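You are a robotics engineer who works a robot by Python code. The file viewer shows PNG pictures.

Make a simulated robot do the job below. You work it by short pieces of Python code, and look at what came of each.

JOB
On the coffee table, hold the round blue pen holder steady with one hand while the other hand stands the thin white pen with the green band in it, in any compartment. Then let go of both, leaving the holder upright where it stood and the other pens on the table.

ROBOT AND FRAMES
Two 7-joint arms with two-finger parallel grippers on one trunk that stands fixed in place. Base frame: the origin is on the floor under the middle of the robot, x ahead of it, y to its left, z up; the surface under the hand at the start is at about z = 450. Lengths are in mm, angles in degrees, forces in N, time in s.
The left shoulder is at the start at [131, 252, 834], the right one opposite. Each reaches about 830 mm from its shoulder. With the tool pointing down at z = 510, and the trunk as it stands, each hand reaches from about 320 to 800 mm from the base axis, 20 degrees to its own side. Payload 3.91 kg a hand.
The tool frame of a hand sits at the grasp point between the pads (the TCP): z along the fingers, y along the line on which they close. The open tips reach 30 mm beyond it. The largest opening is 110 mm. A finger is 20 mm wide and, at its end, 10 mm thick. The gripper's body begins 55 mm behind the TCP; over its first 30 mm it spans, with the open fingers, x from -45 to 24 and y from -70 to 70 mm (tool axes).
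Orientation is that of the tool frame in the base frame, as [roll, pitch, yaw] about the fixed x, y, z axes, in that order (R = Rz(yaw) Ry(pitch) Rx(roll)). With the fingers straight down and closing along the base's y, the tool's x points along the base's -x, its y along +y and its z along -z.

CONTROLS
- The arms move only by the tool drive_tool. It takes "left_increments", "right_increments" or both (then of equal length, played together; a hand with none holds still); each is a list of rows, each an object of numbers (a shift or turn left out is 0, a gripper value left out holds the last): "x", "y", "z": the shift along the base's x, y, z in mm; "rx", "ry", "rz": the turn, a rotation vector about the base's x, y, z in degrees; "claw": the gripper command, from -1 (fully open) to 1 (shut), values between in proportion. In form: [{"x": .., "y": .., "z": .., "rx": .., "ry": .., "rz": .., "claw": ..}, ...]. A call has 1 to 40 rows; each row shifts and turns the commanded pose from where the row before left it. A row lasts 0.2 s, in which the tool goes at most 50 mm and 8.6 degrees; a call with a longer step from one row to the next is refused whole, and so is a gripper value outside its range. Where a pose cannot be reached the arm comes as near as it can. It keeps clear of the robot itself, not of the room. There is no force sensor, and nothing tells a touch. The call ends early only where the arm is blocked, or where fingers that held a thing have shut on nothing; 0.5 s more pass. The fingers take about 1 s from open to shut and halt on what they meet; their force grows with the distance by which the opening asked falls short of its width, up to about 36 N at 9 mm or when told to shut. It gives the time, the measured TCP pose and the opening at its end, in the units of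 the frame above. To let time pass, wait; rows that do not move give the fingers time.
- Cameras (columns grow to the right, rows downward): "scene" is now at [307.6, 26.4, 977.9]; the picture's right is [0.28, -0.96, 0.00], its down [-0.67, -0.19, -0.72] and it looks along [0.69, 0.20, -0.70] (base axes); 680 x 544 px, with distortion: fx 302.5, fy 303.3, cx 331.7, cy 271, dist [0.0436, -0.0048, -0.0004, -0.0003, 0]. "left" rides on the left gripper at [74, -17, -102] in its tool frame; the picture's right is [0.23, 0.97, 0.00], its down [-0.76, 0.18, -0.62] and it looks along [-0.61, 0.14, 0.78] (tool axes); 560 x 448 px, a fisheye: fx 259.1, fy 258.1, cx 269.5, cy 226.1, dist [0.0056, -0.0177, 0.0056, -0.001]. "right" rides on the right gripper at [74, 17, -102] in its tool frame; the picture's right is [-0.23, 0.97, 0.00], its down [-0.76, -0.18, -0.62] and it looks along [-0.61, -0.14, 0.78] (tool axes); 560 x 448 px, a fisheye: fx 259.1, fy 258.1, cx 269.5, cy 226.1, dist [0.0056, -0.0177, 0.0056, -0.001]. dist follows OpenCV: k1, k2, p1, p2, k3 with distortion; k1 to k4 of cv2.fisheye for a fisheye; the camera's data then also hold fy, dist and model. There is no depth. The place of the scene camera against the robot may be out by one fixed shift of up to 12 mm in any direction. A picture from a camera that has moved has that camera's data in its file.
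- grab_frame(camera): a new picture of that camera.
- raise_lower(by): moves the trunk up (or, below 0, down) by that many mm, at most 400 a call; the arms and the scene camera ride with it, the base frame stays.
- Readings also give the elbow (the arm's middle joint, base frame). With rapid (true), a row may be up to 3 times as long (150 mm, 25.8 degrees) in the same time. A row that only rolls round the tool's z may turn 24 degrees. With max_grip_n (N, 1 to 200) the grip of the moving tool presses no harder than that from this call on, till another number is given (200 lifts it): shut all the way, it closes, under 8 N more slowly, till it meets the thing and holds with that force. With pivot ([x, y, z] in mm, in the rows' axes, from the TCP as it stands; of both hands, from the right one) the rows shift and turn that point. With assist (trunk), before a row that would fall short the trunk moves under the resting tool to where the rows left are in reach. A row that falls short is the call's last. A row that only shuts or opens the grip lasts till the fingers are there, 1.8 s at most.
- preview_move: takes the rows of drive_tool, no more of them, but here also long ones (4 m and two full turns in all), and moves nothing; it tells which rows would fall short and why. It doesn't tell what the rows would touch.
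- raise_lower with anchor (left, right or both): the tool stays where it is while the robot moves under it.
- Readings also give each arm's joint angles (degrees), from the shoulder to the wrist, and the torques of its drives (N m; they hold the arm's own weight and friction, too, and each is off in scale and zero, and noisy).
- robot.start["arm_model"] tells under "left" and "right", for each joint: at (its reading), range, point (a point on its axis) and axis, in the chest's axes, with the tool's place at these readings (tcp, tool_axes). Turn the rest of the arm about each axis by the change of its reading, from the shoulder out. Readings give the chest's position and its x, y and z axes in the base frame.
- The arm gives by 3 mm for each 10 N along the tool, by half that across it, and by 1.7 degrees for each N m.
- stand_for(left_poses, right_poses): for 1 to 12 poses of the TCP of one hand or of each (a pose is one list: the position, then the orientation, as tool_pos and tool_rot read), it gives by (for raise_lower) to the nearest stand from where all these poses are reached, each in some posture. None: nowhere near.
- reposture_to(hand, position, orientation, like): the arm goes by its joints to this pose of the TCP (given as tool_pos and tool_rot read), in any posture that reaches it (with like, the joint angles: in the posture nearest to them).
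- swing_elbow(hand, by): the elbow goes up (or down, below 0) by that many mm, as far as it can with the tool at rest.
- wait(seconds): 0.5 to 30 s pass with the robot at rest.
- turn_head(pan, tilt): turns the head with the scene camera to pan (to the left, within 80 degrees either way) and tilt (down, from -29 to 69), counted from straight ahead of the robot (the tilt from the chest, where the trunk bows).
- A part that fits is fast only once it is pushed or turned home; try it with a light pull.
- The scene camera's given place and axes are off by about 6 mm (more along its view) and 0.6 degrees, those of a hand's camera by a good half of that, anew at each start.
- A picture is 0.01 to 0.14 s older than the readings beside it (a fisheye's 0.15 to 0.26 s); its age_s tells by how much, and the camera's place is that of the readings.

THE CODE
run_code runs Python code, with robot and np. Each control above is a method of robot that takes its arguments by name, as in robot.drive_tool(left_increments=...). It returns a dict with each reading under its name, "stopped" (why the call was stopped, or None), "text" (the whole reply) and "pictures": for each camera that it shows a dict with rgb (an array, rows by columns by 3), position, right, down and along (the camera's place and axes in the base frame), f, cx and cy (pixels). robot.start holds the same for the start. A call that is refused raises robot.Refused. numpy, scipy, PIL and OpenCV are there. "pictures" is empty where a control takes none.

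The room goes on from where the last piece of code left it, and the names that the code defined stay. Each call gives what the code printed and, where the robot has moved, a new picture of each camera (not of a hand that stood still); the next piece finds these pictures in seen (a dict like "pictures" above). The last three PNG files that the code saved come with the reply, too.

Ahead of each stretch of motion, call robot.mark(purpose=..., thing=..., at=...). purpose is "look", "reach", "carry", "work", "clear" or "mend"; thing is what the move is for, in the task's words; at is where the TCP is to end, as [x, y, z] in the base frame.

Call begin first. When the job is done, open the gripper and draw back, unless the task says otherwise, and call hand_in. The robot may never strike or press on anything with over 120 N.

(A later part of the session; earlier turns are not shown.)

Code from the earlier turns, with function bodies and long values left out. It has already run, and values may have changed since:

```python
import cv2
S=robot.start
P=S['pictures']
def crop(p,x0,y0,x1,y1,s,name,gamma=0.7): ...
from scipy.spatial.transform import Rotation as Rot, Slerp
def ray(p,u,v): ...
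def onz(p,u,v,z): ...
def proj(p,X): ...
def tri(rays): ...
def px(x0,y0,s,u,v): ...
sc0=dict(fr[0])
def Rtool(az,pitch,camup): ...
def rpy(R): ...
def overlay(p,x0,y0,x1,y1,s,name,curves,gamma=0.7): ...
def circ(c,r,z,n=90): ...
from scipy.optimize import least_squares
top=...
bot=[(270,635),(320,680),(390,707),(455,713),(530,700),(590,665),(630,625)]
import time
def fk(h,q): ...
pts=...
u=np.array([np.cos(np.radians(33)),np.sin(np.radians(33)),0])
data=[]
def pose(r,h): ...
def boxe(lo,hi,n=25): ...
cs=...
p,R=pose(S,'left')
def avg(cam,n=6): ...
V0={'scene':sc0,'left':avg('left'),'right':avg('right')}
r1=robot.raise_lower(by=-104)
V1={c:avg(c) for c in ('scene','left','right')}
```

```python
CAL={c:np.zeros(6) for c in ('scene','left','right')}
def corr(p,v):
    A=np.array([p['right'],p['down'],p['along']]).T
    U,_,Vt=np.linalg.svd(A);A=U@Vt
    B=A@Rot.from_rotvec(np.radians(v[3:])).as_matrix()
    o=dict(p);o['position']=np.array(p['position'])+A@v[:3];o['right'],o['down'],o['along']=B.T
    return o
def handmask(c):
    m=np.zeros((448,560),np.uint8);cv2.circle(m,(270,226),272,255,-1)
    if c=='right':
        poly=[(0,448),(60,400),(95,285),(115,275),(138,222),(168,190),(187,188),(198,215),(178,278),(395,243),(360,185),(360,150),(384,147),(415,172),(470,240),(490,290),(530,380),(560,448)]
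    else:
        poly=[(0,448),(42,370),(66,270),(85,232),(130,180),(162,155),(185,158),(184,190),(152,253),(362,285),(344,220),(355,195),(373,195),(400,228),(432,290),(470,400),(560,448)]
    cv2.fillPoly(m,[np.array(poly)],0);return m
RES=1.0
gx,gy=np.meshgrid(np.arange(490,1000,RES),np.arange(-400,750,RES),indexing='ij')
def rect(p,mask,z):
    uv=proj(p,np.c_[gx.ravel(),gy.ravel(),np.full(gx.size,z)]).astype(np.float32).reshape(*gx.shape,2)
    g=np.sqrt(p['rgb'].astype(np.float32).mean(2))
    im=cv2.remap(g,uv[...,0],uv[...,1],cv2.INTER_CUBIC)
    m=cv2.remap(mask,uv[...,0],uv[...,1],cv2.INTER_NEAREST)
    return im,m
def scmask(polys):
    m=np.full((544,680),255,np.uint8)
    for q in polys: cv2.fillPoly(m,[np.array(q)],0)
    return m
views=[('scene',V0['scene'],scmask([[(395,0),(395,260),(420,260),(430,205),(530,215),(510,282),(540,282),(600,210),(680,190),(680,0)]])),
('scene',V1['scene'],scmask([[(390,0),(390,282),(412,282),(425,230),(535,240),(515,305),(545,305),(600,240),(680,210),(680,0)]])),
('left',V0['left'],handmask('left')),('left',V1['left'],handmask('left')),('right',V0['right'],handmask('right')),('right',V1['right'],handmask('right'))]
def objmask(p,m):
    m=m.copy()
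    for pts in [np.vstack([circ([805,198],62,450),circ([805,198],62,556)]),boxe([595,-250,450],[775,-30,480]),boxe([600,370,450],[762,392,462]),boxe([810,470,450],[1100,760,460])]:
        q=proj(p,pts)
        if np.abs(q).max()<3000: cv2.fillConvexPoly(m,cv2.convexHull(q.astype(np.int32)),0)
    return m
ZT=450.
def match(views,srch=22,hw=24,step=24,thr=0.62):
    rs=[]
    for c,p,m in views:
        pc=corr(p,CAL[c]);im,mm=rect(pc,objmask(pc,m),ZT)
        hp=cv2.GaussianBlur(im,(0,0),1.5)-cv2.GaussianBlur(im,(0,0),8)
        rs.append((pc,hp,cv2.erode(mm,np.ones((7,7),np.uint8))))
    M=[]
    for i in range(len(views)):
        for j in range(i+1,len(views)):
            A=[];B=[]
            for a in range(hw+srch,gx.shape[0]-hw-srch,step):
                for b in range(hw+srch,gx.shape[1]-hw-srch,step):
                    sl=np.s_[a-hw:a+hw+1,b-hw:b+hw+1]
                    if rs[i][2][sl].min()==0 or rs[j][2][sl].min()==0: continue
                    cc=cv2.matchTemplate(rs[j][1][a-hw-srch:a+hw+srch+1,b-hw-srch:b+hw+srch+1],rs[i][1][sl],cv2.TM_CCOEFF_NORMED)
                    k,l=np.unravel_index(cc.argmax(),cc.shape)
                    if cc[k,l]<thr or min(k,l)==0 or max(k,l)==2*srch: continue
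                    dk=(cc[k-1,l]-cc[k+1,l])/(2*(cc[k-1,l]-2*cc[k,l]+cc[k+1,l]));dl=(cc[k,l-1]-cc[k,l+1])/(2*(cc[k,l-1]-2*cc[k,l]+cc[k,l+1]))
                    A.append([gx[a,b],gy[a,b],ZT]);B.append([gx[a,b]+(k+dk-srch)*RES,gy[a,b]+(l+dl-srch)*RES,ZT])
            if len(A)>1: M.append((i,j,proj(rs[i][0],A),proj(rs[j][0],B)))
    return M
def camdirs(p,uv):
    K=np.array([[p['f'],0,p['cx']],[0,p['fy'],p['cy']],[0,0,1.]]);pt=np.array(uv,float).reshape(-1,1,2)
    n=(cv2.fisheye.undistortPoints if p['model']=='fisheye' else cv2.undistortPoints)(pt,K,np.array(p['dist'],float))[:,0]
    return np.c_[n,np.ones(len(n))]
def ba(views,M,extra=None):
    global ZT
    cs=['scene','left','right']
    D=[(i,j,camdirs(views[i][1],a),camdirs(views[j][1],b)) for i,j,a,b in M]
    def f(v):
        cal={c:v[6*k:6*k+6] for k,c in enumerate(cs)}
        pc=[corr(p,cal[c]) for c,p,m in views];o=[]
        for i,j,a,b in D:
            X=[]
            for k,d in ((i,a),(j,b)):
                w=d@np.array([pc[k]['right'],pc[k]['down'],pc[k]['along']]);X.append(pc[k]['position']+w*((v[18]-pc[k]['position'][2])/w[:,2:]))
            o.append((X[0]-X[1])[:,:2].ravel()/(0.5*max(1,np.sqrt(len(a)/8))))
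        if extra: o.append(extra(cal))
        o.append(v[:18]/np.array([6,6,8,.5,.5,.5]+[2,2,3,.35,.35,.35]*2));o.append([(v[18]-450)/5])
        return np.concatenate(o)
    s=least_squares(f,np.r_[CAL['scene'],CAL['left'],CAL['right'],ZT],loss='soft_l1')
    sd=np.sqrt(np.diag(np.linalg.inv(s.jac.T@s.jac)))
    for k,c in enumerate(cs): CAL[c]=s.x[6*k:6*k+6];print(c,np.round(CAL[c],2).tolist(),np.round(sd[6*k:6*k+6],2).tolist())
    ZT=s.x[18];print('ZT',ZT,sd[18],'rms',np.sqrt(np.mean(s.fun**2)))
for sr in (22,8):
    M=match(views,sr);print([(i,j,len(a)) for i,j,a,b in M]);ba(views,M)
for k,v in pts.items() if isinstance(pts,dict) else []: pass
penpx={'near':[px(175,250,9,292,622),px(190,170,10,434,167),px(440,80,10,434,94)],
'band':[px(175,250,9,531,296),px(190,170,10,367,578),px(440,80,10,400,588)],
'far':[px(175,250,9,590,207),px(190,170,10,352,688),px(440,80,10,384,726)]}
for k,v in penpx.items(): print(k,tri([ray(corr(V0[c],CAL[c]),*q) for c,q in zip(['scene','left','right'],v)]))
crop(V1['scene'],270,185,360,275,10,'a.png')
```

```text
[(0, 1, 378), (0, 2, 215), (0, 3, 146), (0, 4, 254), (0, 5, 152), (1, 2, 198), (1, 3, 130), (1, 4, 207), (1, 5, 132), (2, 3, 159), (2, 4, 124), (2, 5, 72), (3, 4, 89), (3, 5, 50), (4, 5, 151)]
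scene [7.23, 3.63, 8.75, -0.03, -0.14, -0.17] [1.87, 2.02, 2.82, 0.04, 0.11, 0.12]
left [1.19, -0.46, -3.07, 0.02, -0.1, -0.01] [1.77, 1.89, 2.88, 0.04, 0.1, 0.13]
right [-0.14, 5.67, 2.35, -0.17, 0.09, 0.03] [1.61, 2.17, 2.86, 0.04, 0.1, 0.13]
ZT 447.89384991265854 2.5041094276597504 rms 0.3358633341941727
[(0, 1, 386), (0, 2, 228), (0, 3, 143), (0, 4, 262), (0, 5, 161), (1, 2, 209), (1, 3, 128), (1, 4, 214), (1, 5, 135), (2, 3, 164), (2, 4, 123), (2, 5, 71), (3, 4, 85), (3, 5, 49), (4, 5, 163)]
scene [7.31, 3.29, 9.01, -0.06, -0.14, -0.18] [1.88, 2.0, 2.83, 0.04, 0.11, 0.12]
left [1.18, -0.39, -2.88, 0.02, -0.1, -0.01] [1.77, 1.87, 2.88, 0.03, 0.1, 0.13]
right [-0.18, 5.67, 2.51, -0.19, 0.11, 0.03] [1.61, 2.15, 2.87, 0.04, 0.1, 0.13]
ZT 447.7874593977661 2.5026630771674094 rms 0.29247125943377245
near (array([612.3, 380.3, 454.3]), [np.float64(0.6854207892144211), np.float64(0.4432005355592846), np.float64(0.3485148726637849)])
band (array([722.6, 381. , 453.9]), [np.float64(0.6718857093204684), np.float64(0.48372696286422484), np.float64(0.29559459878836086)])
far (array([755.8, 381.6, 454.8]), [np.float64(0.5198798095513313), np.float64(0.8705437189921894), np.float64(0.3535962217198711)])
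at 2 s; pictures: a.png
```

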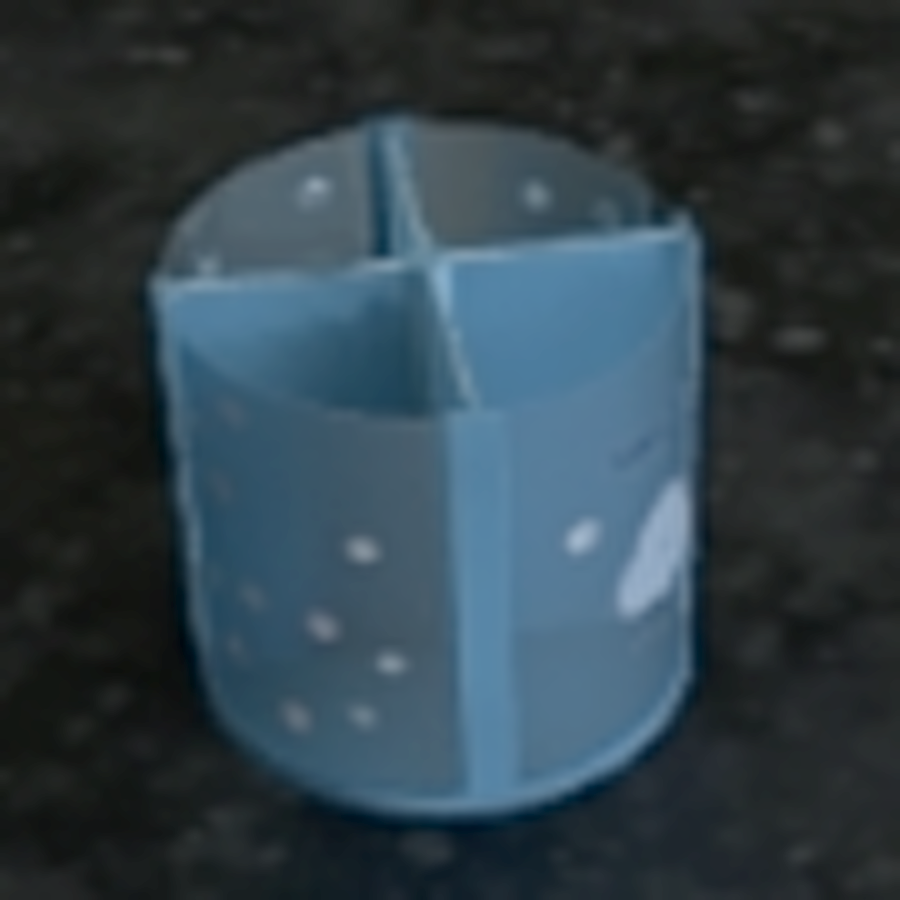

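```python
s0=corr(V0['scene'],CAL['scene']);s1=corr(V1['scene'],CAL['scene'])
top1=[(175,228),(230,172),(300,138),(470,118),(560,140),(630,182),(240,378),(320,406),(400,415),(560,387),(630,348)]
bot1=[(215,715),(280,778),(360,808),(445,817),(540,800),(620,760),(678,700)]
def fit_holder():
    def res(v):
        o=[]
        for p,cr,t,b in ((s0,(270,210,9),top,bot),(s1,(270,185,10),top1,bot1)):
            for q in t: o.append(np.linalg.norm(onz(p,*px(*cr,*q),v[3])[:2]-v[:2])-v[2])
            for q in b: o.append(np.linalg.norm(onz(p,*px(*cr,*q),ZT)[:2]-v[:2])-v[2]-1.5)
        return o
    return least_squares(res,[810,200,52,550])
s=fit_holder();print(s.x,s.fun)
a,b,c,d,e=[onz(s1,*px(270,185,10,*q),s.x[3]) for q in [(150,289),(700,230),(430,258),(388,120),(476,410)]]
print(a,b,c,d,e,np.linalg.norm(a-b),np.linalg.norm(d-e),np.degrees(np.arctan2(*(a-b)[1::-1]))-90,np.degrees(np.arctan2(*(d-e)[1::-1])))
overlay(s1,270,185,360,275,10,'a.png',[circ(s.x,s.x[2],s.x[3]),circ(s.x,s.x[2]+1.5,ZT)])
crop(V1['right'],100,140,470,330,4,'b.png',0.5)
crop(V1['left'],80,140,450,330,4,'c.png',0.5)
```

```text
[814.8 200.   50.9 546.8] [-0.5 -0.4  1.4  0.8 -1.2 -2.3 -1.   0.5  0.8  0.9  0.9  1.8  0.1 -0.4
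 -0.   0.5  1.1  0.4  1.6 -0.8  0.   1.2  2.1  0.2 -1.7 -0.4 -0.1 -0.1
 -0.7 -0.9 -0.8 -1.  -1.  -0.4 -0.7 -0.7  0.7]
[790.4 246.5 546.8] [840.3 151.  546.8] [815.9 198.7 546.8] [861.8 223.6 546.8] [771.  174.4 546.8] 107.70216063265183 103.2204663244362 27.597652075862584 28.463564042646915
at 2 s; pictures: a.png, b.png, c.png
```

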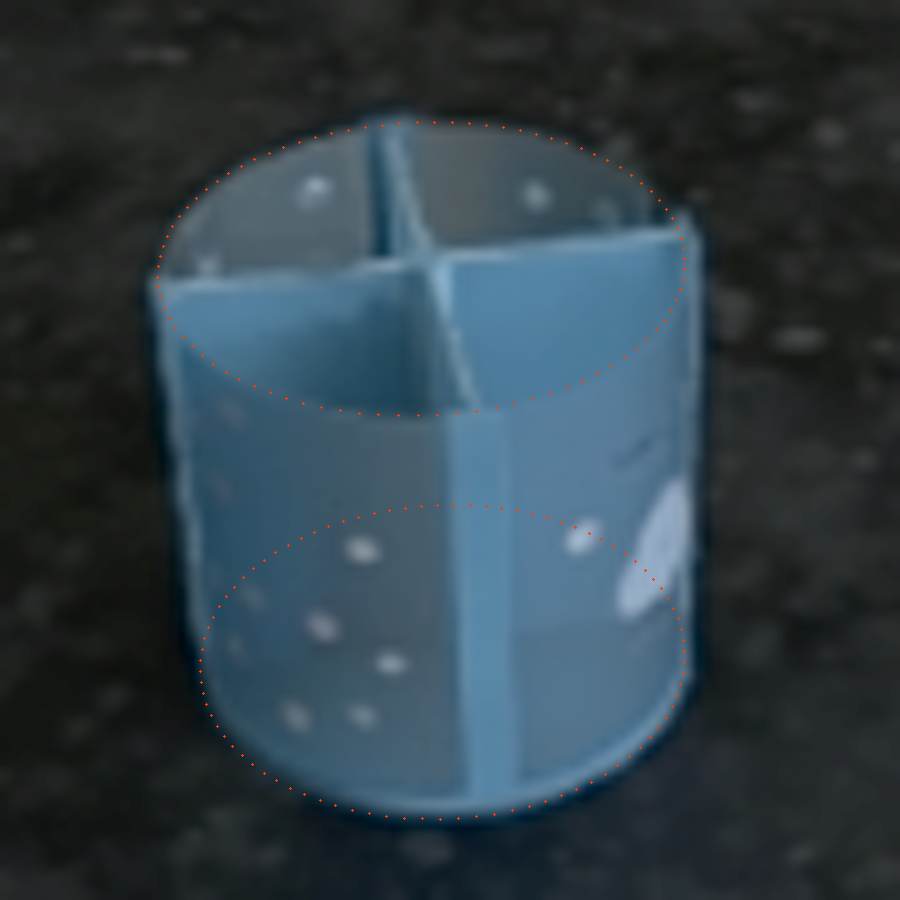

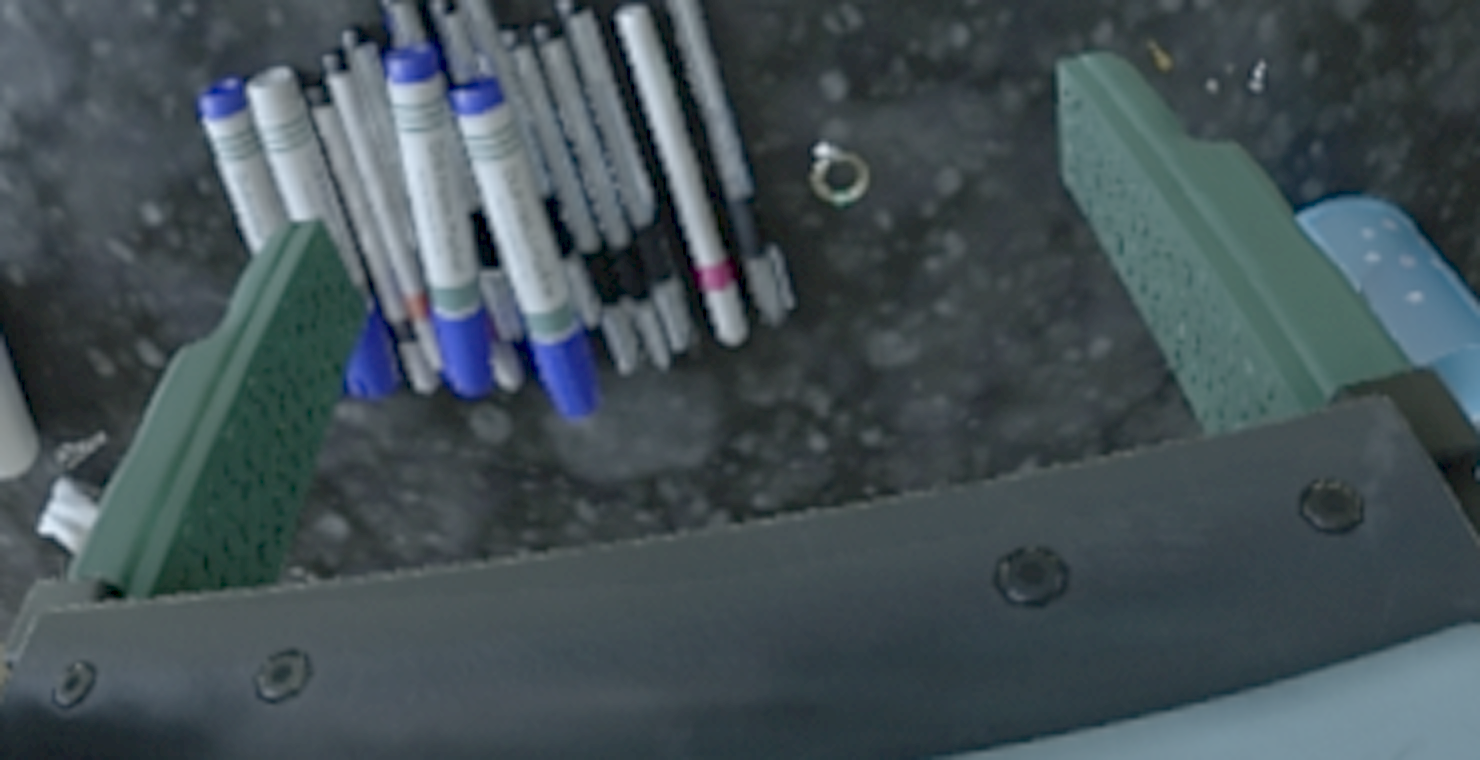

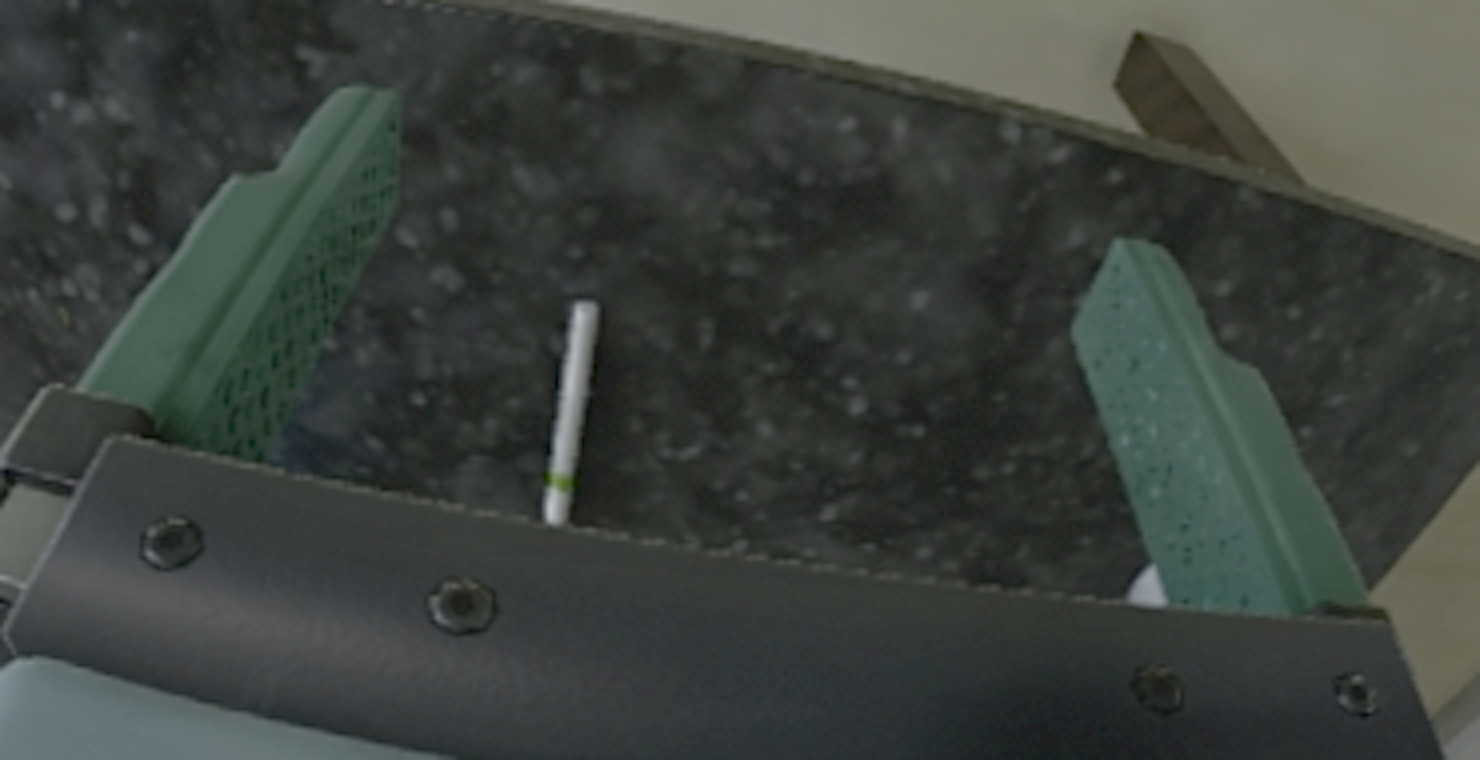

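```python
def toolcam(p,r,h):
    t,R=pose(r,h);o=dict(p);o['position']=R.T@(np.array(p['position'])-t)
    for k in ('right','down','along'): o[k]=R.T@np.array(p[k])
    return o
for h in ('left','right'):
    for V,r in ((V0,S),(V1,r1)):
        tc=toolcam(V[h],r,h);print(h,np.round(tc['position'],2).tolist(),np.round(tc['along'],4).tolist(),np.round(tc['right'],4).tolist())
TC={h:toolcam(V1[h],r1,h) for h in ('left','right')}
obs={'right':np.array([px(100,140,4,*q) for q in [(322,222),(368,305),(1057,62),(1060,178),(74,683),(283,676),(1031,575),(1331,505)]]),
'left':np.array([px(80,140,4,*q) for q in [(401,92),(399,205),(1116,239),(1070,328),(171,543),(461,605),(1157,689),(1356,694)]])}
G=np.array([10,30,12,-62,50,30,0.])
def gm(g):
    w,tz,sx,sz,a,b,dy=g
    return np.array([[w,-55,tz],[-w,-55,tz],[w,55,tz],[-w,55,tz],[sx,dy-a,sz],[sx,dy-b,sz],[sx,dy+b,sz],[sx,dy+a,sz]])
def ba(views,M):
    global ZT,G
    cs=['scene','left','right']
    D=[(i,j,camdirs(views[i][1],a),camdirs(views[j][1],b)) for i,j,a,b in M]
    nv=len(views)
    def f(v):
        cal={c:v[6*k:6*k+6] for k,c in enumerate(cs)};dv=v[26:].reshape(nv,6)
        pc=[corr(p,cal[c]+dv[k]) for k,(c,p,m) in enumerate(views)];o=[]
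        for i,j,a,b in D:
            X=[]
            for k,d in ((i,a),(j,b)):
                w=d@np.array([pc[k]['right'],pc[k]['down'],pc[k]['along']]);X.append(pc[k]['position']+w*((v[18]-pc[k]['position'][2])/w[:,2:]))
            o.append((X[0]-X[1])[:,:2].ravel()/(0.4*max(1,np.sqrt(len(a)/20))))
        g=v[19:26]
        for h in obs: o.append(((proj(corr(TC[h],cal[h]),gm(g))-obs[h])/np.array([.6,1.2,.6,1.2,.4,.4,.4,.4])[:,None]).ravel())
        o.append([(g[0]-10)/.7,(g[1]-30)/.7,g[6]/.3])
        o.append((dv/np.array([.4,.4,.4,.06,.06,.06])).ravel())
        o.append(v[:18]/np.array([6,6,8,.4,.4,.4]+[2.5,2.5,3.5,.25,.25,.25]*2));o.append([(v[18]-450)/5])
        return np.concatenate(o)
    s=least_squares(f,np.r_[CAL['scene'],CAL['left'],CAL['right'],ZT,G,np.zeros(6*nv)],loss='soft_l1')
    sd=np.sqrt(np.diag(np.linalg.inv(s.jac.T@s.jac)))
    for k,c in enumerate(cs): CAL[c]=s.x[6*k:6*k+6];print(c,np.round(CAL[c],2).tolist(),np.round(sd[6*k:6*k+6],2).tolist())
    ZT=s.x[18];G=s.x[19:26];print('ZT',ZT,sd[18],'rms',np.sqrt(np.mean(s.fun**2)),G)
    for h in obs: print((proj(corr(TC[h],CAL[h]),gm(G))-obs[h]).ravel())
    return s.x[26:].reshape(nv,6)
DV=ba(views,M);print(np.round(DV,2).tolist())
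for k,v in penpx.items(): print(k,tri([ray(corr(V0[c],CAL[c]+DV[i]),*q) for c,i,q in zip(['scene','left','right'],[0,2,4],v)]))
s0=corr(V0['scene'],CAL['scene']+DV[0]);s1=corr(V1['scene'],CAL['scene']+DV[1]);s=fit_holder();print(s.x)
```

```text
left [74.98, -17.4, -103.37] [-0.6088, 0.1417, 0.7806] [0.2282, 0.9737, 0.0013]
left [74.58, -15.7, -103.77] [-0.6087, 0.1421, 0.7806] [0.2273, 0.9738, -0.0]
right [74.3, 15.0, -102.7] [-0.6068, -0.1423, 0.7821] [-0.2301, 0.9731, -0.0014]
right [75.28, 17.34, -100.93] [-0.6068, -0.1428, 0.7819] [-0.2273, 0.9739, 0.0015]
scene [6.81, 6.25, 9.94, -0.19, -0.09, -0.09] [0.63, 0.78, 0.93, 0.06, 0.07, 0.06]
left [-1.22, -4.11, -1.14, 0.13, -0.22, 0.07] [0.31, 0.53, 0.74, 0.05, 0.06, 0.06]
right [-1.36, 0.98, 1.77, -0.17, 0.11, 0.19] [0.29, 0.53, 0.74, 0.06, 0.07, 0.07]
ZT 448.65936159168945 1.1434546981670144 rms 0.28351298211442805 [  9.4  29.8  22.4 -62.9  45.7  25.1   0.3]
[ 0.2 -1.4  0.4  1.7 -0.1  0.6  0.4 -0.2 -0.  -0.1 -0.1 -0.5  0.   0.2
  0.1  0.4]
[ 0.1  0.2 -0.6 -0.7  0.2 -0.4  0.3  0.4 -0.1 -0.3  0.1  0.   0.1 -0.1
 -0.3  0.2]
[[-0.0, -0.21, 0.28, -0.02, 0.0, -0.0], [0.02, 0.23, -0.25, 0.01, -0.01, 0.0], [0.67, 0.7, -0.58, 0.01, -0.01, 0.03], [-1.06, 0.14, 0.08, -0.03, -0.01, -0.05], [0.25, -0.8, 1.04, 0.01, -0.05, -0.14], [-0.34, -0.11, -0.16, -0.01, 0.03, 0.01]]
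near (array([607.9, 376.9, 454.3]), [np.float64(0.8832365078121482), np.float64(0.3547906309433437), np.float64(0.6808720544219837)])
band (array([717.1, 377.3, 454.1]), [np.float64(0.4475046444552135), np.float64(0.7353173601014006), np.float64(0.4663536972128074)])
far (array([750. , 377.9, 455. ]), [np.float64(0.2636984943733983), np.float64(1.1053214182032358), np.float64(0.8474151698008623)])
[807.7 197.3  50.4 546.7]
at 2 s; pictures: none, as the robot has not moved
```

```python
MOUNT={'left':np.array([74.2,-16.8,-102.2]),'right':np.array([74.2,16.8,-102.2])}
def orth(A):
    U,_,Vt=np.linalg.svd(A);return U@Vt
for h,sg in (('left',1),('right',-1)):
    al=np.array([-0.6078,0.1422*sg,0.7813]);ri=np.array([0.2278*sg,0.9737,0]);A=orth(np.c_[ri,np.cross(al,ri),al])
    TC[h]['position']=MOUNT[h];TC[h]['right'],TC[h]['down'],TC[h]['along']=A.T
def campose(p,h):
    R=orth(np.c_[p['right'],p['down'],p['along']])@np.c_[TC[h]['right'],TC[h]['down'],TC[h]['along']].T
    return np.array(p['position'])-R@MOUNT[h],R
for h in ('left','right'):
    for V,r in ((V0,S),(V1,r1)):
        t,R=campose(V[h],h);f_=fk(h,r[h+'_joint angles'])[0]
        print(h,t,rpy(R),r[h+'_tool_pos'],np.array(r['chest position'])+np.array(r['chest axes']).T@f_)
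DV=ba(views,M);print(np.round(DV,2).tolist())
for k,v in penpx.items(): print(k,tri([ray(corr(V0[c],CAL[c]+DV[i]),*q) for c,i,q in zip(['scene','left','right'],[0,2,4],v)]))
s0=corr(V0['scene'],CAL['scene']+DV[0]);s1=corr(V1['scene'],CAL['scene']+DV[1]);s=fit_holder();print(s.x)
def ease(n,a=0.25):
    t=np.linspace(0,1,2001);v=np.minimum(1,np.minimum(t,1-t)/a+0.08);c=np.cumsum(v);c=(c-c[0])/(c[-1]-c[0])
    return np.interp(np.linspace(0,1,n+1),t,c)
def bez(P,s):
    P=[np.array(p,float) for p in P]
    while len(P)>1: P=[a*(1-s)+b*s for a,b in zip(P[:-1],P[1:])]
    return P[0]
def torows(ps,Rs,claw=None):
    rows=[]
    for i in range(1,len(ps)):
        d=ps[i]-ps[i-1];w=Rot.from_matrix(Rs[i]@Rs[i-1].T).as_rotvec(degrees=True)
        row=dict(zip(('x','y','z','rx','ry','rz'),map(float,np.r_[d,w])))
        if claw is not None: row['claw']=float(claw[i-1] if hasattr(claw,'__len__') else claw)
        rows.append(row)
    return rows
def path(P,R0,R1,n):
    ss=ease(n);sl=Slerp([0,1],Rot.from_matrix([R0,R1]))
    return [bez(P,s) for s in ss],list(sl(np.clip(ss,0,1)).as_matrix())
HC=s.x[:2].copy()
pr,Rr=campose(V1['right'],'right');pl,Rl=campose(V1['left'],'left')
for cu in (0,1):
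  for pitch in (20,26,32):
    Rg=Rtool(28,pitch,cu);pg=np.r_[HC,512]-14*Rg[:,2];pp=pg-65*Rg[:,2]
    a=torows(*path([pr,pp],Rr,Rg,28 if cu else 14))+torows(*path([pp,pg],Rg,Rg,4))
    print(cu,pitch,pp,pg,robot.preview_move(right_increments=a)['text'])
```

```text
left [416.5 410.9 808.9] [-179.9   -0.  -180. ] [417.1, 411.6, 807.6] [416.1 412.1 807.9]
left [415.8 412.4 706.2] [180.  -0. 180.] [416.1, 411.3, 704.5] [418.1 412.2 704.7]
right [588.9 -44.2 774.2] [179.9  -0.1 179.9] [589.1, -42.4, 773.8] [588.9 -44.1 774.1]
right [589.1 -44.2 669.1] [180.    0.1 179.9] [590.3, -44.7, 670.4] [590.  -43.6 669.8]
scene [5.89, 6.76, 9.26, -0.16, -0.07, -0.01] [0.61, 0.78, 0.88, 0.06, 0.07, 0.06]
left [-0.05, -3.12, -2.44, 0.13, -0.25, 0.14] [0.31, 0.53, 0.76, 0.05, 0.06, 0.06]
right [-1.18, -0.74, 1.98, -0.18, 0.09, 0.23] [0.28, 0.53, 0.75, 0.06, 0.06, 0.07]
ZT 448.7051469943247 1.2461297801866935 rms 0.2807767249269433 [  9.4  29.8  22.5 -63.   45.6  25.    0.2]
[ 0.1 -1.5  0.4  1.6 -0.2  0.3  0.3 -0.5  0.1  0.1 -0.  -0.4 -0.1  0.
  0.   0.1]
[ 0.1  0.5 -0.6 -0.5  0.2 -0.3  0.4  0.5 -0.1 -0.1  0.   0.1  0.2 -0.1
 -0.2  0.2]
[[0.05, -0.19, 0.25, -0.01, 0.0, -0.0], [-0.03, 0.22, -0.22, 0.01, -0.0, 0.0], [0.7, 0.08, -0.08, 0.03, -0.0, 0.05], [-0.86, -0.58, 0.74, -0.01, -0.01, -0.04], [0.25, -0.07, 0.07, 0.0, -0.03, -0.08], [-0.19, 0.6, -1.17, -0.03, 0.03, 0.06]]
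near (array([607.6, 378. , 454.4]), [np.float64(0.8940033309515605), np.float64(0.35717054068058024), np.float64(0.7070652966913138)])
band (array([716.9, 378.2, 454.1]), [np.float64(0.45298054027939066), np.float64(0.7606714389332855), np.float64(0.48995748996429994)])
far (array([749.8, 378.7, 455. ]), [np.float64(0.26588634815438794), np.float64(1.128715663122792), np.float64(0.8696927909286015)])
[807.3 197.9  50.4 546.8]
0 20 [741.7 163.  539. ] [795.6 191.7 516.8] right hand would fall short: row 16, 17, 18 (row 16: the arm would meet the robot's body; short by 19.0 mm and 0.0 degrees; no clear posture reaches the last pose from here; with assist the robot looks for a place from which the rows are in reach)
0 26 [744.6 164.5 546.6] [796.2 191.9 518.1] right hand would fall short: row 18 (row 18: the arm would meet the robot's body; short by 12.0 mm and 0.0 degrees; no clear posture reaches the last pose from here; with assist the robot looks for a place from which the rows are in reach)
0 32 [748.1 166.4 553.9] [796.8 192.3 519.4] right hand would fall short: row 17, 18 (row 17: the arm would meet the robot's body; short by 10.0 mm and 0.0 degrees; no clear posture reaches the last pose from here; with assist the robot looks for a place from which the rows are in reach)
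1 20 [741.7 163.  539. ] [795.6 191.7 516.8] right hand would fall short: row 24, 25, 26 (row 24: joint 5 at its end (1 is at the shoulder); short by 8.0 mm and 4.0 degrees; no clear posture reaches the last pose from here; with assist the robot looks for a place from which the rows are in reach)
1 26 [744.6 164.5 546.6] [796.2 191.9 518.1] right hand would fall short: row 32 (row 32: the arm would meet the robot's body; short by 10.0 mm and 0.0 degrees; no clear posture reaches the last pose from here; with assist the robot looks for a place from which the rows are in reach)
1 32 [748.1 166.4 553.9] [796.8 192.3 519.4] right hand would fall short: row 31, 32 (row 31: the arm would meet the robot's body; short by 7.0 mm and 0.0 degrees; no clear posture reaches the last pose from here; with assist the robot looks for a place from which the rows are in reach)
at 2 s; pictures: scene
```

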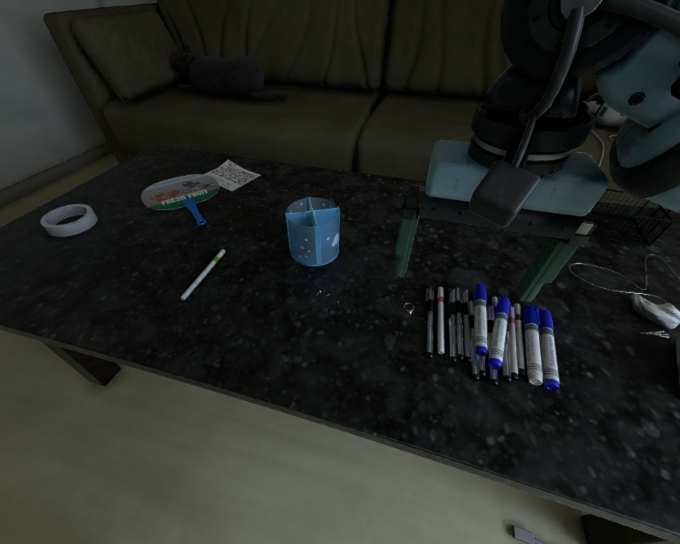

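```python
def ok(h,rows):
    t=robot.preview_move(**{h+'_increments':rows})['text'];return ('fall short' not in t),t
t0=time.time()
for az,pitch,zc in [(28,20,512),(28,26,512),(28,32,512),(28,38,512),(28,26,530),(28,32,530),(28,38,530),(38,26,525),(38,34,525),(48,26,525),(48,34,525),(60,26,525)]:
    Rg=Rtool(az,pitch,0);c=np.r_[HC,zc];pp=c-70*Rg[:,2]
    a=torows(*path([pr,pp],Rr,Rg,14))+torows([pp+Rg[:,2]*k*4 for k in range(17)],[Rg]*17)
    print(az,pitch,zc,ok('right',a)[1][:230])
print(time.time()-t0)
```

```text
28 20 512 right hand would fall short: row 19, 20, 22, 23, 24, 25, 26, 27, 28, 29, 30 (row 19: the arm would meet the robot's body; short by 4.0 mm and 0.0 degrees; no clear posture reaches the last pose from here; with assist the robot loo
28 26 512 right hand would fall short: row 26, 27, 28, 29, 30 (row 26: the arm would meet the robot's body; short by 4.0 mm and 0.0 degrees; no clear posture reaches the last pose from here; with assist the robot looks for a place from whic
28 32 512 right hand would fall short: row 23, 24, 25, 26, 27, 28, 29, 30 (row 23: the arm would meet the robot's body; short by 4.0 mm and 0.0 degrees; no clear posture reaches the last pose from here; with assist the robot looks for a pla
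28 38 512 right hand would fall short: row 19, 20, 21, 22, 23, 24, 25, 26, 27, 28, 29, 30 (row 19: the arm would meet the robot's body; short by 4.0 mm and 0.0 degrees; no clear posture reaches the last pose from here; with assist the robot
28 26 530 right hand would fall short: row 26, 27, 28, 29, 30 (row 26: the arm would meet the robot's body; short by 4.0 mm and 0.0 degrees; no clear posture reaches the last pose from here; with assist the robot looks for a place from whic
28 32 530 right hand would fall short: row 24, 25, 26, 27, 28, 29, 30 (row 24: the arm would meet the robot's body; short by 4.0 mm and 0.0 degrees; no clear posture reaches the last pose from here; with assist the robot looks for a place f
28 38 530 right hand would fall short: row 19, 20, 21, 22, 23, 24, 25, 26, 27, 28, 29, 30 (row 19: the arm would meet the robot's body; short by 4.0 mm and 0.0 degrees; no clear posture reaches the last pose from here; with assist the robot
38 26 525 right hand would fall short: row 29, 30 (row 29: the arm would meet the robot's body; short by 4.0 mm and 0.0 degrees; no clear posture reaches the last pose from here; with assist the robot looks for a place from which the rows a
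38 34 525 right hand would fall short: row 26, 27, 28, 29, 30 (row 26: the arm would meet the robot's body; short by 4.0 mm and 0.0 degrees; no clear posture reaches the last pose from here; with assist the robot looks for a place from whic
48 26 525 right hand would fall short: row 29, 30 (row 29: joint 7 at its end (1 is at the shoulder); short by 4.0 mm and 0.0 degrees; no clear posture reaches the last pose from here; with assist the robot looks for a place from which the 
48 34 525 right hand would fall short: row 25, 26, 27, 28, 29, 30 (row 25: joint 7 at its end (1 is at the shoulder); short by 3.0 mm and 0.0 degrees; no clear posture reaches the last pose from here; with assist the robot looks for a place
60 26 525 right hand would fall short: row 12, 13, 14, 27 (row 12: joint 7 at its end (1 is at the shoulder); short by 5.0 mm and 2.0 degrees; no clear posture reaches the last pose from here; with assist the robot looks for a place from wh
9.620396852493286
at 2 s; pictures: scene
```

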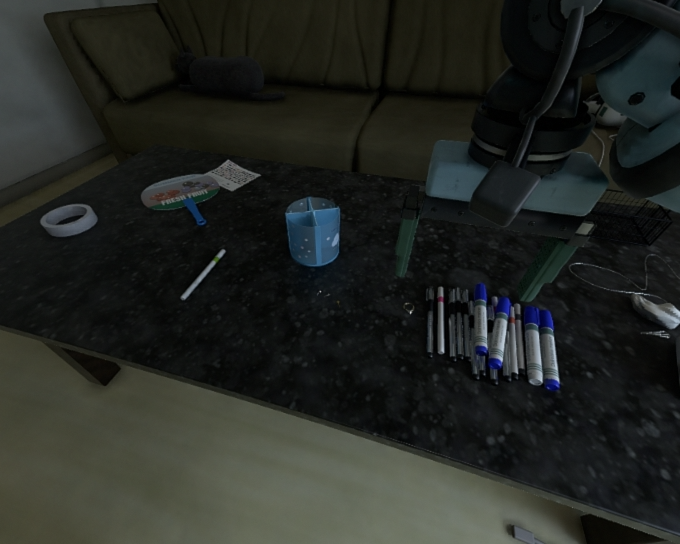

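```python
import re
def short(t):
    m=re.search(r'fall short: (.*?) \((.*?);(.*?);',t);return m.groups() if m else t[:150]
for cu in (0,1):
 for az in (36,40,44,48):
  for pitch in (22,26,30):
    Rg=Rtool(az,pitch,cu);c=np.r_[HC,515];pp=c-70*Rg[:,2]
    a=torows(*path([pr,pp],Rr,Rg,24))+torows([pp+Rg[:,2]*k*4 for k in range(17)],[Rg]*17)
    print(cu,az,pitch,short(ok('right',a)[1]))
```

```text
0 36 22 ('row 40', "row 40: the arm would meet the robot's body", ' short by 4.0 mm and 0.0 degrees')
0 36 26 ('row 39, 40', "row 39: the arm would meet the robot's body", ' short by 4.0 mm and 0.0 degrees')
0 36 30 ('row 37, 38, 39, 40', "row 37: the arm would meet the robot's body", ' short by 3.0 mm and 0.0 degrees')
0 40 22 ('row 40', "row 40: the arm would meet the robot's body", ' short by 3.0 mm and 0.0 degrees')
0 40 26 ('row 39, 40', "row 39: the arm would meet the robot's body", ' short by 4.0 mm and 0.0 degrees')
0 40 30 ('row 38, 39, 40', "row 38: the arm would meet the robot's body", ' short by 4.0 mm and 0.0 degrees')
0 44 22 ('row 40', "row 40: the arm would meet the robot's body", ' short by 4.0 mm and 0.0 degrees')
0 44 26 ('row 39, 40', "row 39: the arm would meet the robot's body", ' short by 3.0 mm and 0.0 degrees')
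0 44 30 ('row 38, 39, 40', "row 38: the arm would meet the robot's body", ' short by 4.0 mm and 0.0 degrees')
0 48 22 ('row 40', 'row 40: joint 7 at its end (1 is at the shoulder)', ' short by 4.0 mm and 0.0 degrees')
0 48 26 ('row 38, 39, 40', 'row 38: joint 7 at its end (1 is at the shoulder)', ' short by 4.0 mm and 0.0 degrees')
0 48 30 ('row 37, 38, 39, 40', 'row 37: joint 7 at its end (1 is at the shoulder)', ' short by 4.0 mm and 0.0 degrees')
1 36 22 ('row 39, 40', "row 39: the arm would meet the robot's body", ' short by 4.0 mm and 0.0 degrees')
1 36 26 ('row 40', "row 40: the arm would meet the robot's body", ' short by 4.0 mm and 0.0 degrees')
1 36 30 ('row 38, 39, 40', "row 38: the arm would meet the robot's body", ' short by 4.0 mm and 0.0 degrees')
1 40 22 ('row 40', "row 40: the arm would meet the robot's body", ' short by 4.0 mm and 0.0 degrees')
1 40 26 ('row 39, 40', "row 39: the arm would meet the robot's body", ' short by 4.0 mm and 0.0 degrees')
1 40 30 ('row 38, 39, 40', "row 38: the arm would meet the robot's body", ' short by 4.0 mm and 0.0 degrees')
1 44 22 ('row 40', "row 40: the arm would meet the robot's body", ' short by 4.0 mm and 0.0 degrees')
1 44 26 ('row 40', "row 40: the arm would meet the robot's body", ' short by 4.0 mm and 0.0 degrees')
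1 44 30 ('row 38, 39, 40', "row 38: the arm would meet the robot's body", ' short by 4.0 mm and 0.0 degrees')
1 48 22 ('row 40', "row 40: the arm would meet the robot's body", ' short by 4.0 mm and 0.0 degrees')
1 48 26 ('row 39, 40', "row 39: the arm would meet the robot's body", ' short by 3.0 mm and 0.0 degrees')
1 48 30 ('row 38, 39, 40', "row 38: the arm would meet the robot's body", ' short by 4.0 mm and 0.0 degrees')
at 2 s; pictures: scene
```

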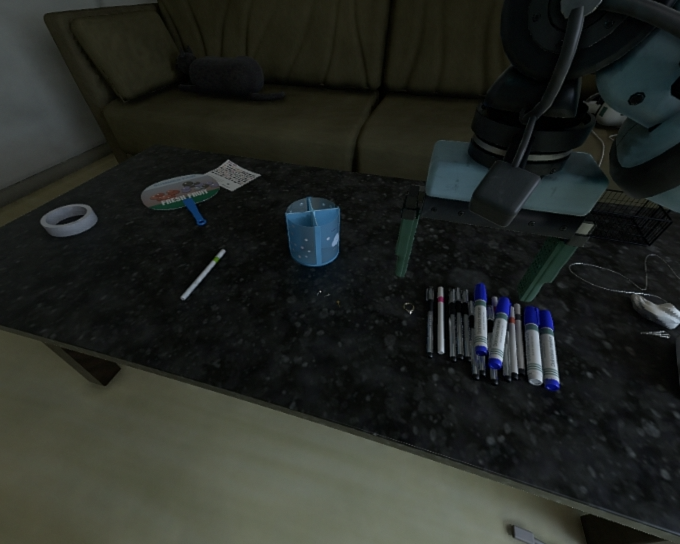

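```python
from scipy.spatial import cKDTree
def boxp(lo,hi,st=5):
    g=np.meshgrid(*[np.linspace(a,b,max(2,int((b-a)/st)+1)) for a,b in zip(lo,hi)],indexing='ij');return np.c_[g[0].ravel(),g[1].ravel(),g[2].ravel()]
def handpts(h,gap):
    cy=MOUNT[h][1]
    return np.vstack([boxp([-10,gap/2,-55],[10,gap/2+12,30]),boxp([-10,-gap/2-12,-55],[10,-gap/2,30]),boxp([-45,-70,-115],[26,70,-55]),boxp([20,cy-18,-140],[102,cy+18,-95]),boxp([-48,-48,-240],[48,48,-115],8)])
def clear(pl,Rl,gl,pr,Rr,gr):
    return cKDTree(handpts('right',gr)@Rr.T+pr).query(handpts('left',gl)@Rl.T+pl)[0].min()
pen0=np.array([607.6,378,454.]);pdir=np.array([1,0.005,0]);PL=143
for gp in (55,60):
    Rp=Rtool(0.3,gp,0)
    # lowest fingertip corner 1.5 above table; pad crosses pen about 16 mm from its end
    corner=Rp@np.array([10,0,30.]);pgl=np.array([pen0[0]+14,378,ZT+1.5])-corner
    print(gp,pgl,'low body',(handpts('left',30)[handpts('left',30)[:,2]<-56]@Rp.T+pgl)[:,2].min())
    tip_t=Rp.T@(pen0+PL*pdir-pgl)
    for comp in (163,73):
      for az in (-40,-55,-70):
        Ri=Rtool(az,90-gp,1);tgt=np.r_[HC+28*np.array([np.cos(np.radians(comp)),np.sin(np.radians(comp))]),ZT+4]
        pi=tgt-Ri@tip_t
        cl=[]
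        for cu in (0,1):
            Rg=Rtool(42,26,cu);pg=np.r_[HC,515]-17*Rg[:,2];cl.append(round(clear(pi,Ri,30,pg,Rg,104)))
        a=torows(*path([pl,pgl],Rl,Rp,6))+torows(*path([pgl,pgl+[0,0,200],pi+[0,0,125]],Rp,Ri,26))+torows(*path([pi+[0,0,125],pi],Ri,Ri,4))
        print('  ',comp,az,pi,cl,round(np.degrees(Rot.from_matrix(Ri@Rp.T).magnitude())),short(ok('left',a)[1]))
```

```text
55 [612.6 378.  480.5] low body 499.8301203861525
   163 -40 [760.2 223.1 590.7] [1, 10] 152 every row is in reach
   163 -55 [765.3 227.8 590.7] [5, 13] 142 every row is in reach
   163 -70 [771.5 231.  590.7] [6, 15] 132 every row is in reach
   73 -40 [795.2 241.7 590.7] [21, 32] 152 every row is in reach
   73 -55 [800.3 246.4 590.7] [41, 44] 142 every row is in reach
   73 -70 [806.4 249.6 590.7] [41, 41] 132 every row is in reach
60 [615.3 378.  481.2] low body 512.4583224673795
   163 -40 [759.7 223.5 588. ] [2, 10] 152 every row is in reach
   163 -55 [764.9 228.3 588. ] [5, 13] 142 every row is in reach
   163 -70 [771.2 231.6 588. ] [6, 15] 132 every row is in reach
   73 -40 [794.7 242.1 588. ] [19, 28] 152 every row is in reach
   73 -55 [799.9 246.9 588. ] [39, 43] 142 every row is in reach
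   73 -70 [806.2 250.2 588. ] [41, 41] 132 every row is in reach
at 2 s; pictures: scene
```

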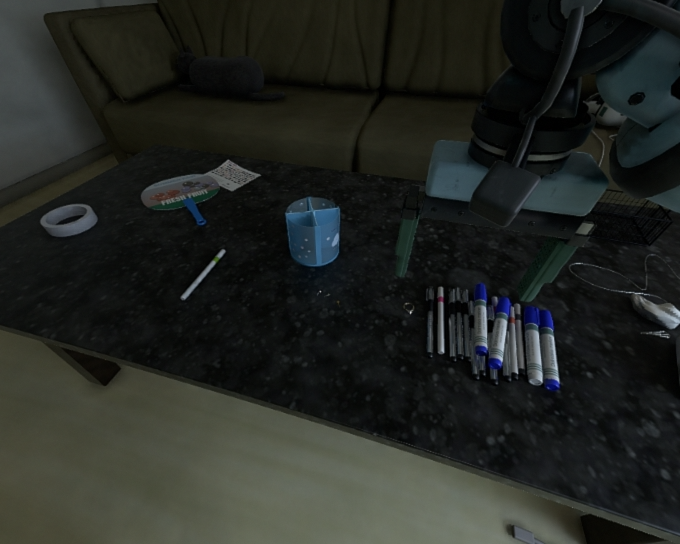

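```python
Rg=Rtool(41,24,0);cg=np.r_[HC,520];ppr=cg-80*Rg[:,2]
Rp=Rtool(0.3,60,0);pgl=np.array([pen0[0]+14,378,ZT+1.2])-Rp@np.array([10,0,30.]);ppl=pgl-55*Rp[:,2]
n=16
psr,Rsr=path([pr,ppr-50*Rg[:,2],ppr],Rr,Rg,n);psl,Rsl=path([pl,ppl-70*Rp[:,2],ppl],Rl,Rp,n)
print([round((handpts('right',110)@R.T+p)[:,2].min()) for p,R in zip(psr,Rsr)])
print(min(clear(a,b,110,c,d,110) for a,b,c,d in zip(psl,Rsl,psr,Rsr)))
ar=torows(psr,Rsr,-1);al=torows(psl,Rsl,np.linspace(-1,0.3,n+1)[1:])
o1=ok('right',ar+torows(*path([ppr,cg-17*Rg[:,2]],Rg,Rg,8)));o2=ok('left',al);print(o1,o2)
if o1[0] and o2[0]:
    robot.mark(purpose='reach',thing='round blue pen holder (right hand) and thin white pen with the green band (left hand)',at=[float(v) for v in ppr])
    r2=robot.drive_tool(left_increments=al,right_increments=ar);print(r2['text'])
    V2={c:avg(c) for c in ('scene','left','right')}
    for h,p in (('left',ppl),('right',ppr)):
        t,R=campose(V2[h],h);print(h,t,p,rpy(R))
    print(rpy(Rp),rpy(Rg))
```

```text
[639, 635, 627, 615, 601, 587, 574, 563, 554, 547, 540, 536, 533, 519, 508, 501, 498]
149.9080865782558
(True, 'every row is in reach') (True, 'every row is in reach')
clock: 5.5
left_tool_pos: [588.5, 377.4, 526.5]
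left_tool_rot: [-179.9, 30.1, -179.5]
left_finger_gap: 38.0
left_joint angles: [3.6, 115.2, 24.1, 121.7, 63.6, -44.0, 64.6]
left_joint torques: [13.44, 8.07, 5.49, -2.02, -0.25, 0.36, -0.05]
left_elbow: [281.1, 549.0, 833.6]
right_tool_pos: [752.8, 149.1, 553.6]
right_tool_rot: [-179.9, 65.9, -138.8]
right_finger_gap: 110.2
right_joint angles: [122.8, 2.4, -87.8, 69.7, -153.2, 32.7, -124.6]
right_joint torques: [17.16, -2.35, 8.17, 2.96, -0.51, -0.29, 0.27]
right_elbow: [477.9, -235.5, 661.2]
left joints allow a turn about the tool's z of: [280.0, -110.0]
right joints allow a turn about the tool's z of: [350.0, -100.0]
trunk travel left (down, up): [0.0, 514.0]
chest position: [140.8, 0.0, 757.4]
chest axes: [[0.6746, 0.0, -0.7382], [0.0, 1.0, 0.0], [0.7382, 0.0, 0.6746]]
head pan, tilt: [16.2, 44.0]
left [589.  377.5 525.5] [587.8 377.8 528.5] [-179.9   29.9 -179.6]
right [751.7 149.9 553.2] [752.1 149.9 552.5] [-179.8   65.8 -138.8]
[-180.    30.  -179.7] [-180.   66. -139.]
at 5 s; pictures: scene, right, left
```

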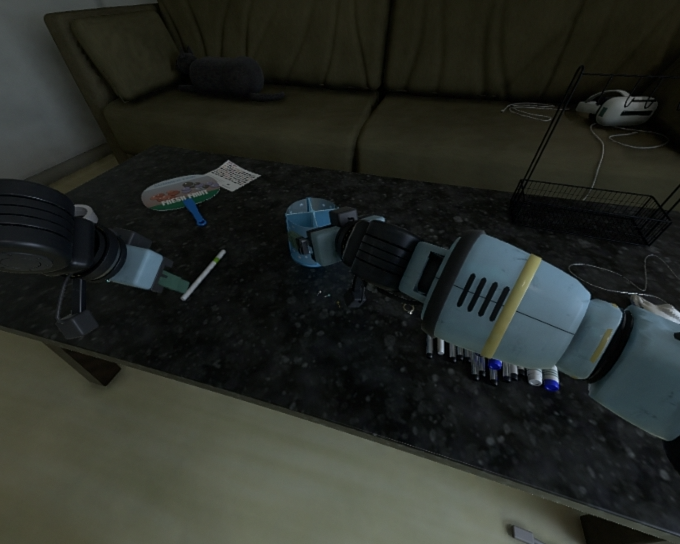

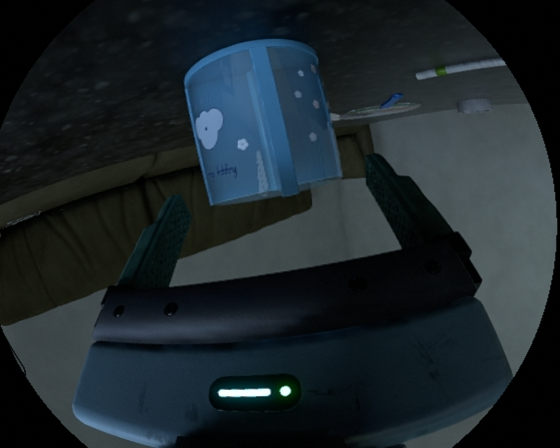

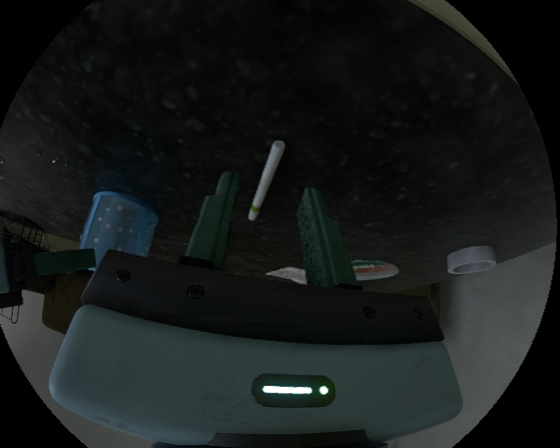

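```python
ml=handmask('left');cv2.fillPoly(ml,[np.array([(175,265),(198,192),(220,166),(245,168),(230,275)]),np.array([(298,290),(292,205),(305,182),(322,186),(365,290)])],0)
cv2.fillPoly(ml,[np.array([(0,200),(50,210),(110,240),(110,300),(0,330)])],0)
ms=scmask([[(0,170),(80,180),(195,280),(185,300),(100,345),(0,345)],[(290,200),(500,220),(680,295),(680,450),(540,385),(400,330),(295,270)]])
views=views[:6]+[('left',V2['left'],ml),('right',V2['right'],handmask('right')),('scene',V2['scene'],ms)]
M=match(views,8);print([(i,j,len(a)) for i,j,a,b in M if j>5]);DV=ba(views,M);print(np.round(DV[6:],2).tolist())
s0=corr(V0['scene'],CAL['scene']+DV[0]);s1=corr(V1['scene'],CAL['scene']+DV[1]);s=fit_holder();print(s.x)
l2=corr(V2['left'],CAL['left']+DV[6]);q2=corr(V2['right'],CAL['right']+DV[7])
overlay(q2,170,25,390,225,5,'a.png',[circ(s.x,s.x[2],s.x[3]),circ(s.x,s.x[2]+1.5,ZT)])
PE={k:tri([ray(corr(V0[c],CAL[c]+DV[i]),*q) for c,i,q in zip(['scene','left','right'],[0,2,4],v)])[0] for k,v in penpx.items()};print(PE)
overlay(l2,205,125,330,235,8,'b.png',[np.linspace(PE['near'],PE['far'],30)])
```

```text
[(0, 6, 130), (0, 7, 16), (0, 8, 167), (1, 6, 117), (1, 7, 16), (1, 8, 167), (2, 6, 49), (2, 7, 5), (2, 8, 93), (3, 6, 37), (3, 8, 48), (4, 6, 53), (4, 7, 11), (4, 8, 149), (5, 6, 25), (5, 7, 5), (5, 8, 119), (6, 8, 38), (7, 8, 8)]
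scene [5.27, 4.48, 6.77, -0.17, -0.01, 0.03] [0.52, 0.55, 0.68, 0.04, 0.06, 0.05]
left [0.14, -1.09, -5.09, 0.09, -0.31, 0.21] [0.29, 0.43, 0.48, 0.06, 0.05, 0.05]
right [-1.15, 1.37, -0.65, -0.14, 0.05, 0.3] [0.28, 0.44, 0.45, 0.06, 0.05, 0.05]
ZT 451.050941271361 0.7097748032510551 rms 0.34474854953254963 [  9.4  26.5  22.8 -66.5  45.4  24.9   0.2]
[ 0.3 -1.3  0.6  1.7 -0.2  0.2  0.4 -0.6  0.1  0.3 -0.1 -0.2 -0.1 -0.
  0.  -0.1]
[ 0.   0.5 -0.6 -0.6  0.1 -0.6  0.3  0.2 -0.1  0.  -0.   0.2  0.2 -0.2
 -0.2  0.1]
[[-0.52, -1.61, -1.47, -0.29, -0.0, 0.05], [-0.28, 0.75, -0.08, 0.11, 0.01, 0.05], [0.03, 0.15, -0.0, 0.0, -0.01, 0.0]]
[808.3 198.   50.5 549.3]
{'near': array([608.4, 378.8, 456.7]), 'band': array([717.9, 378.9, 456.5]), 'far': array([750.9, 379.3, 457.4])}
at 5 s; pictures: a.png, b.png
```

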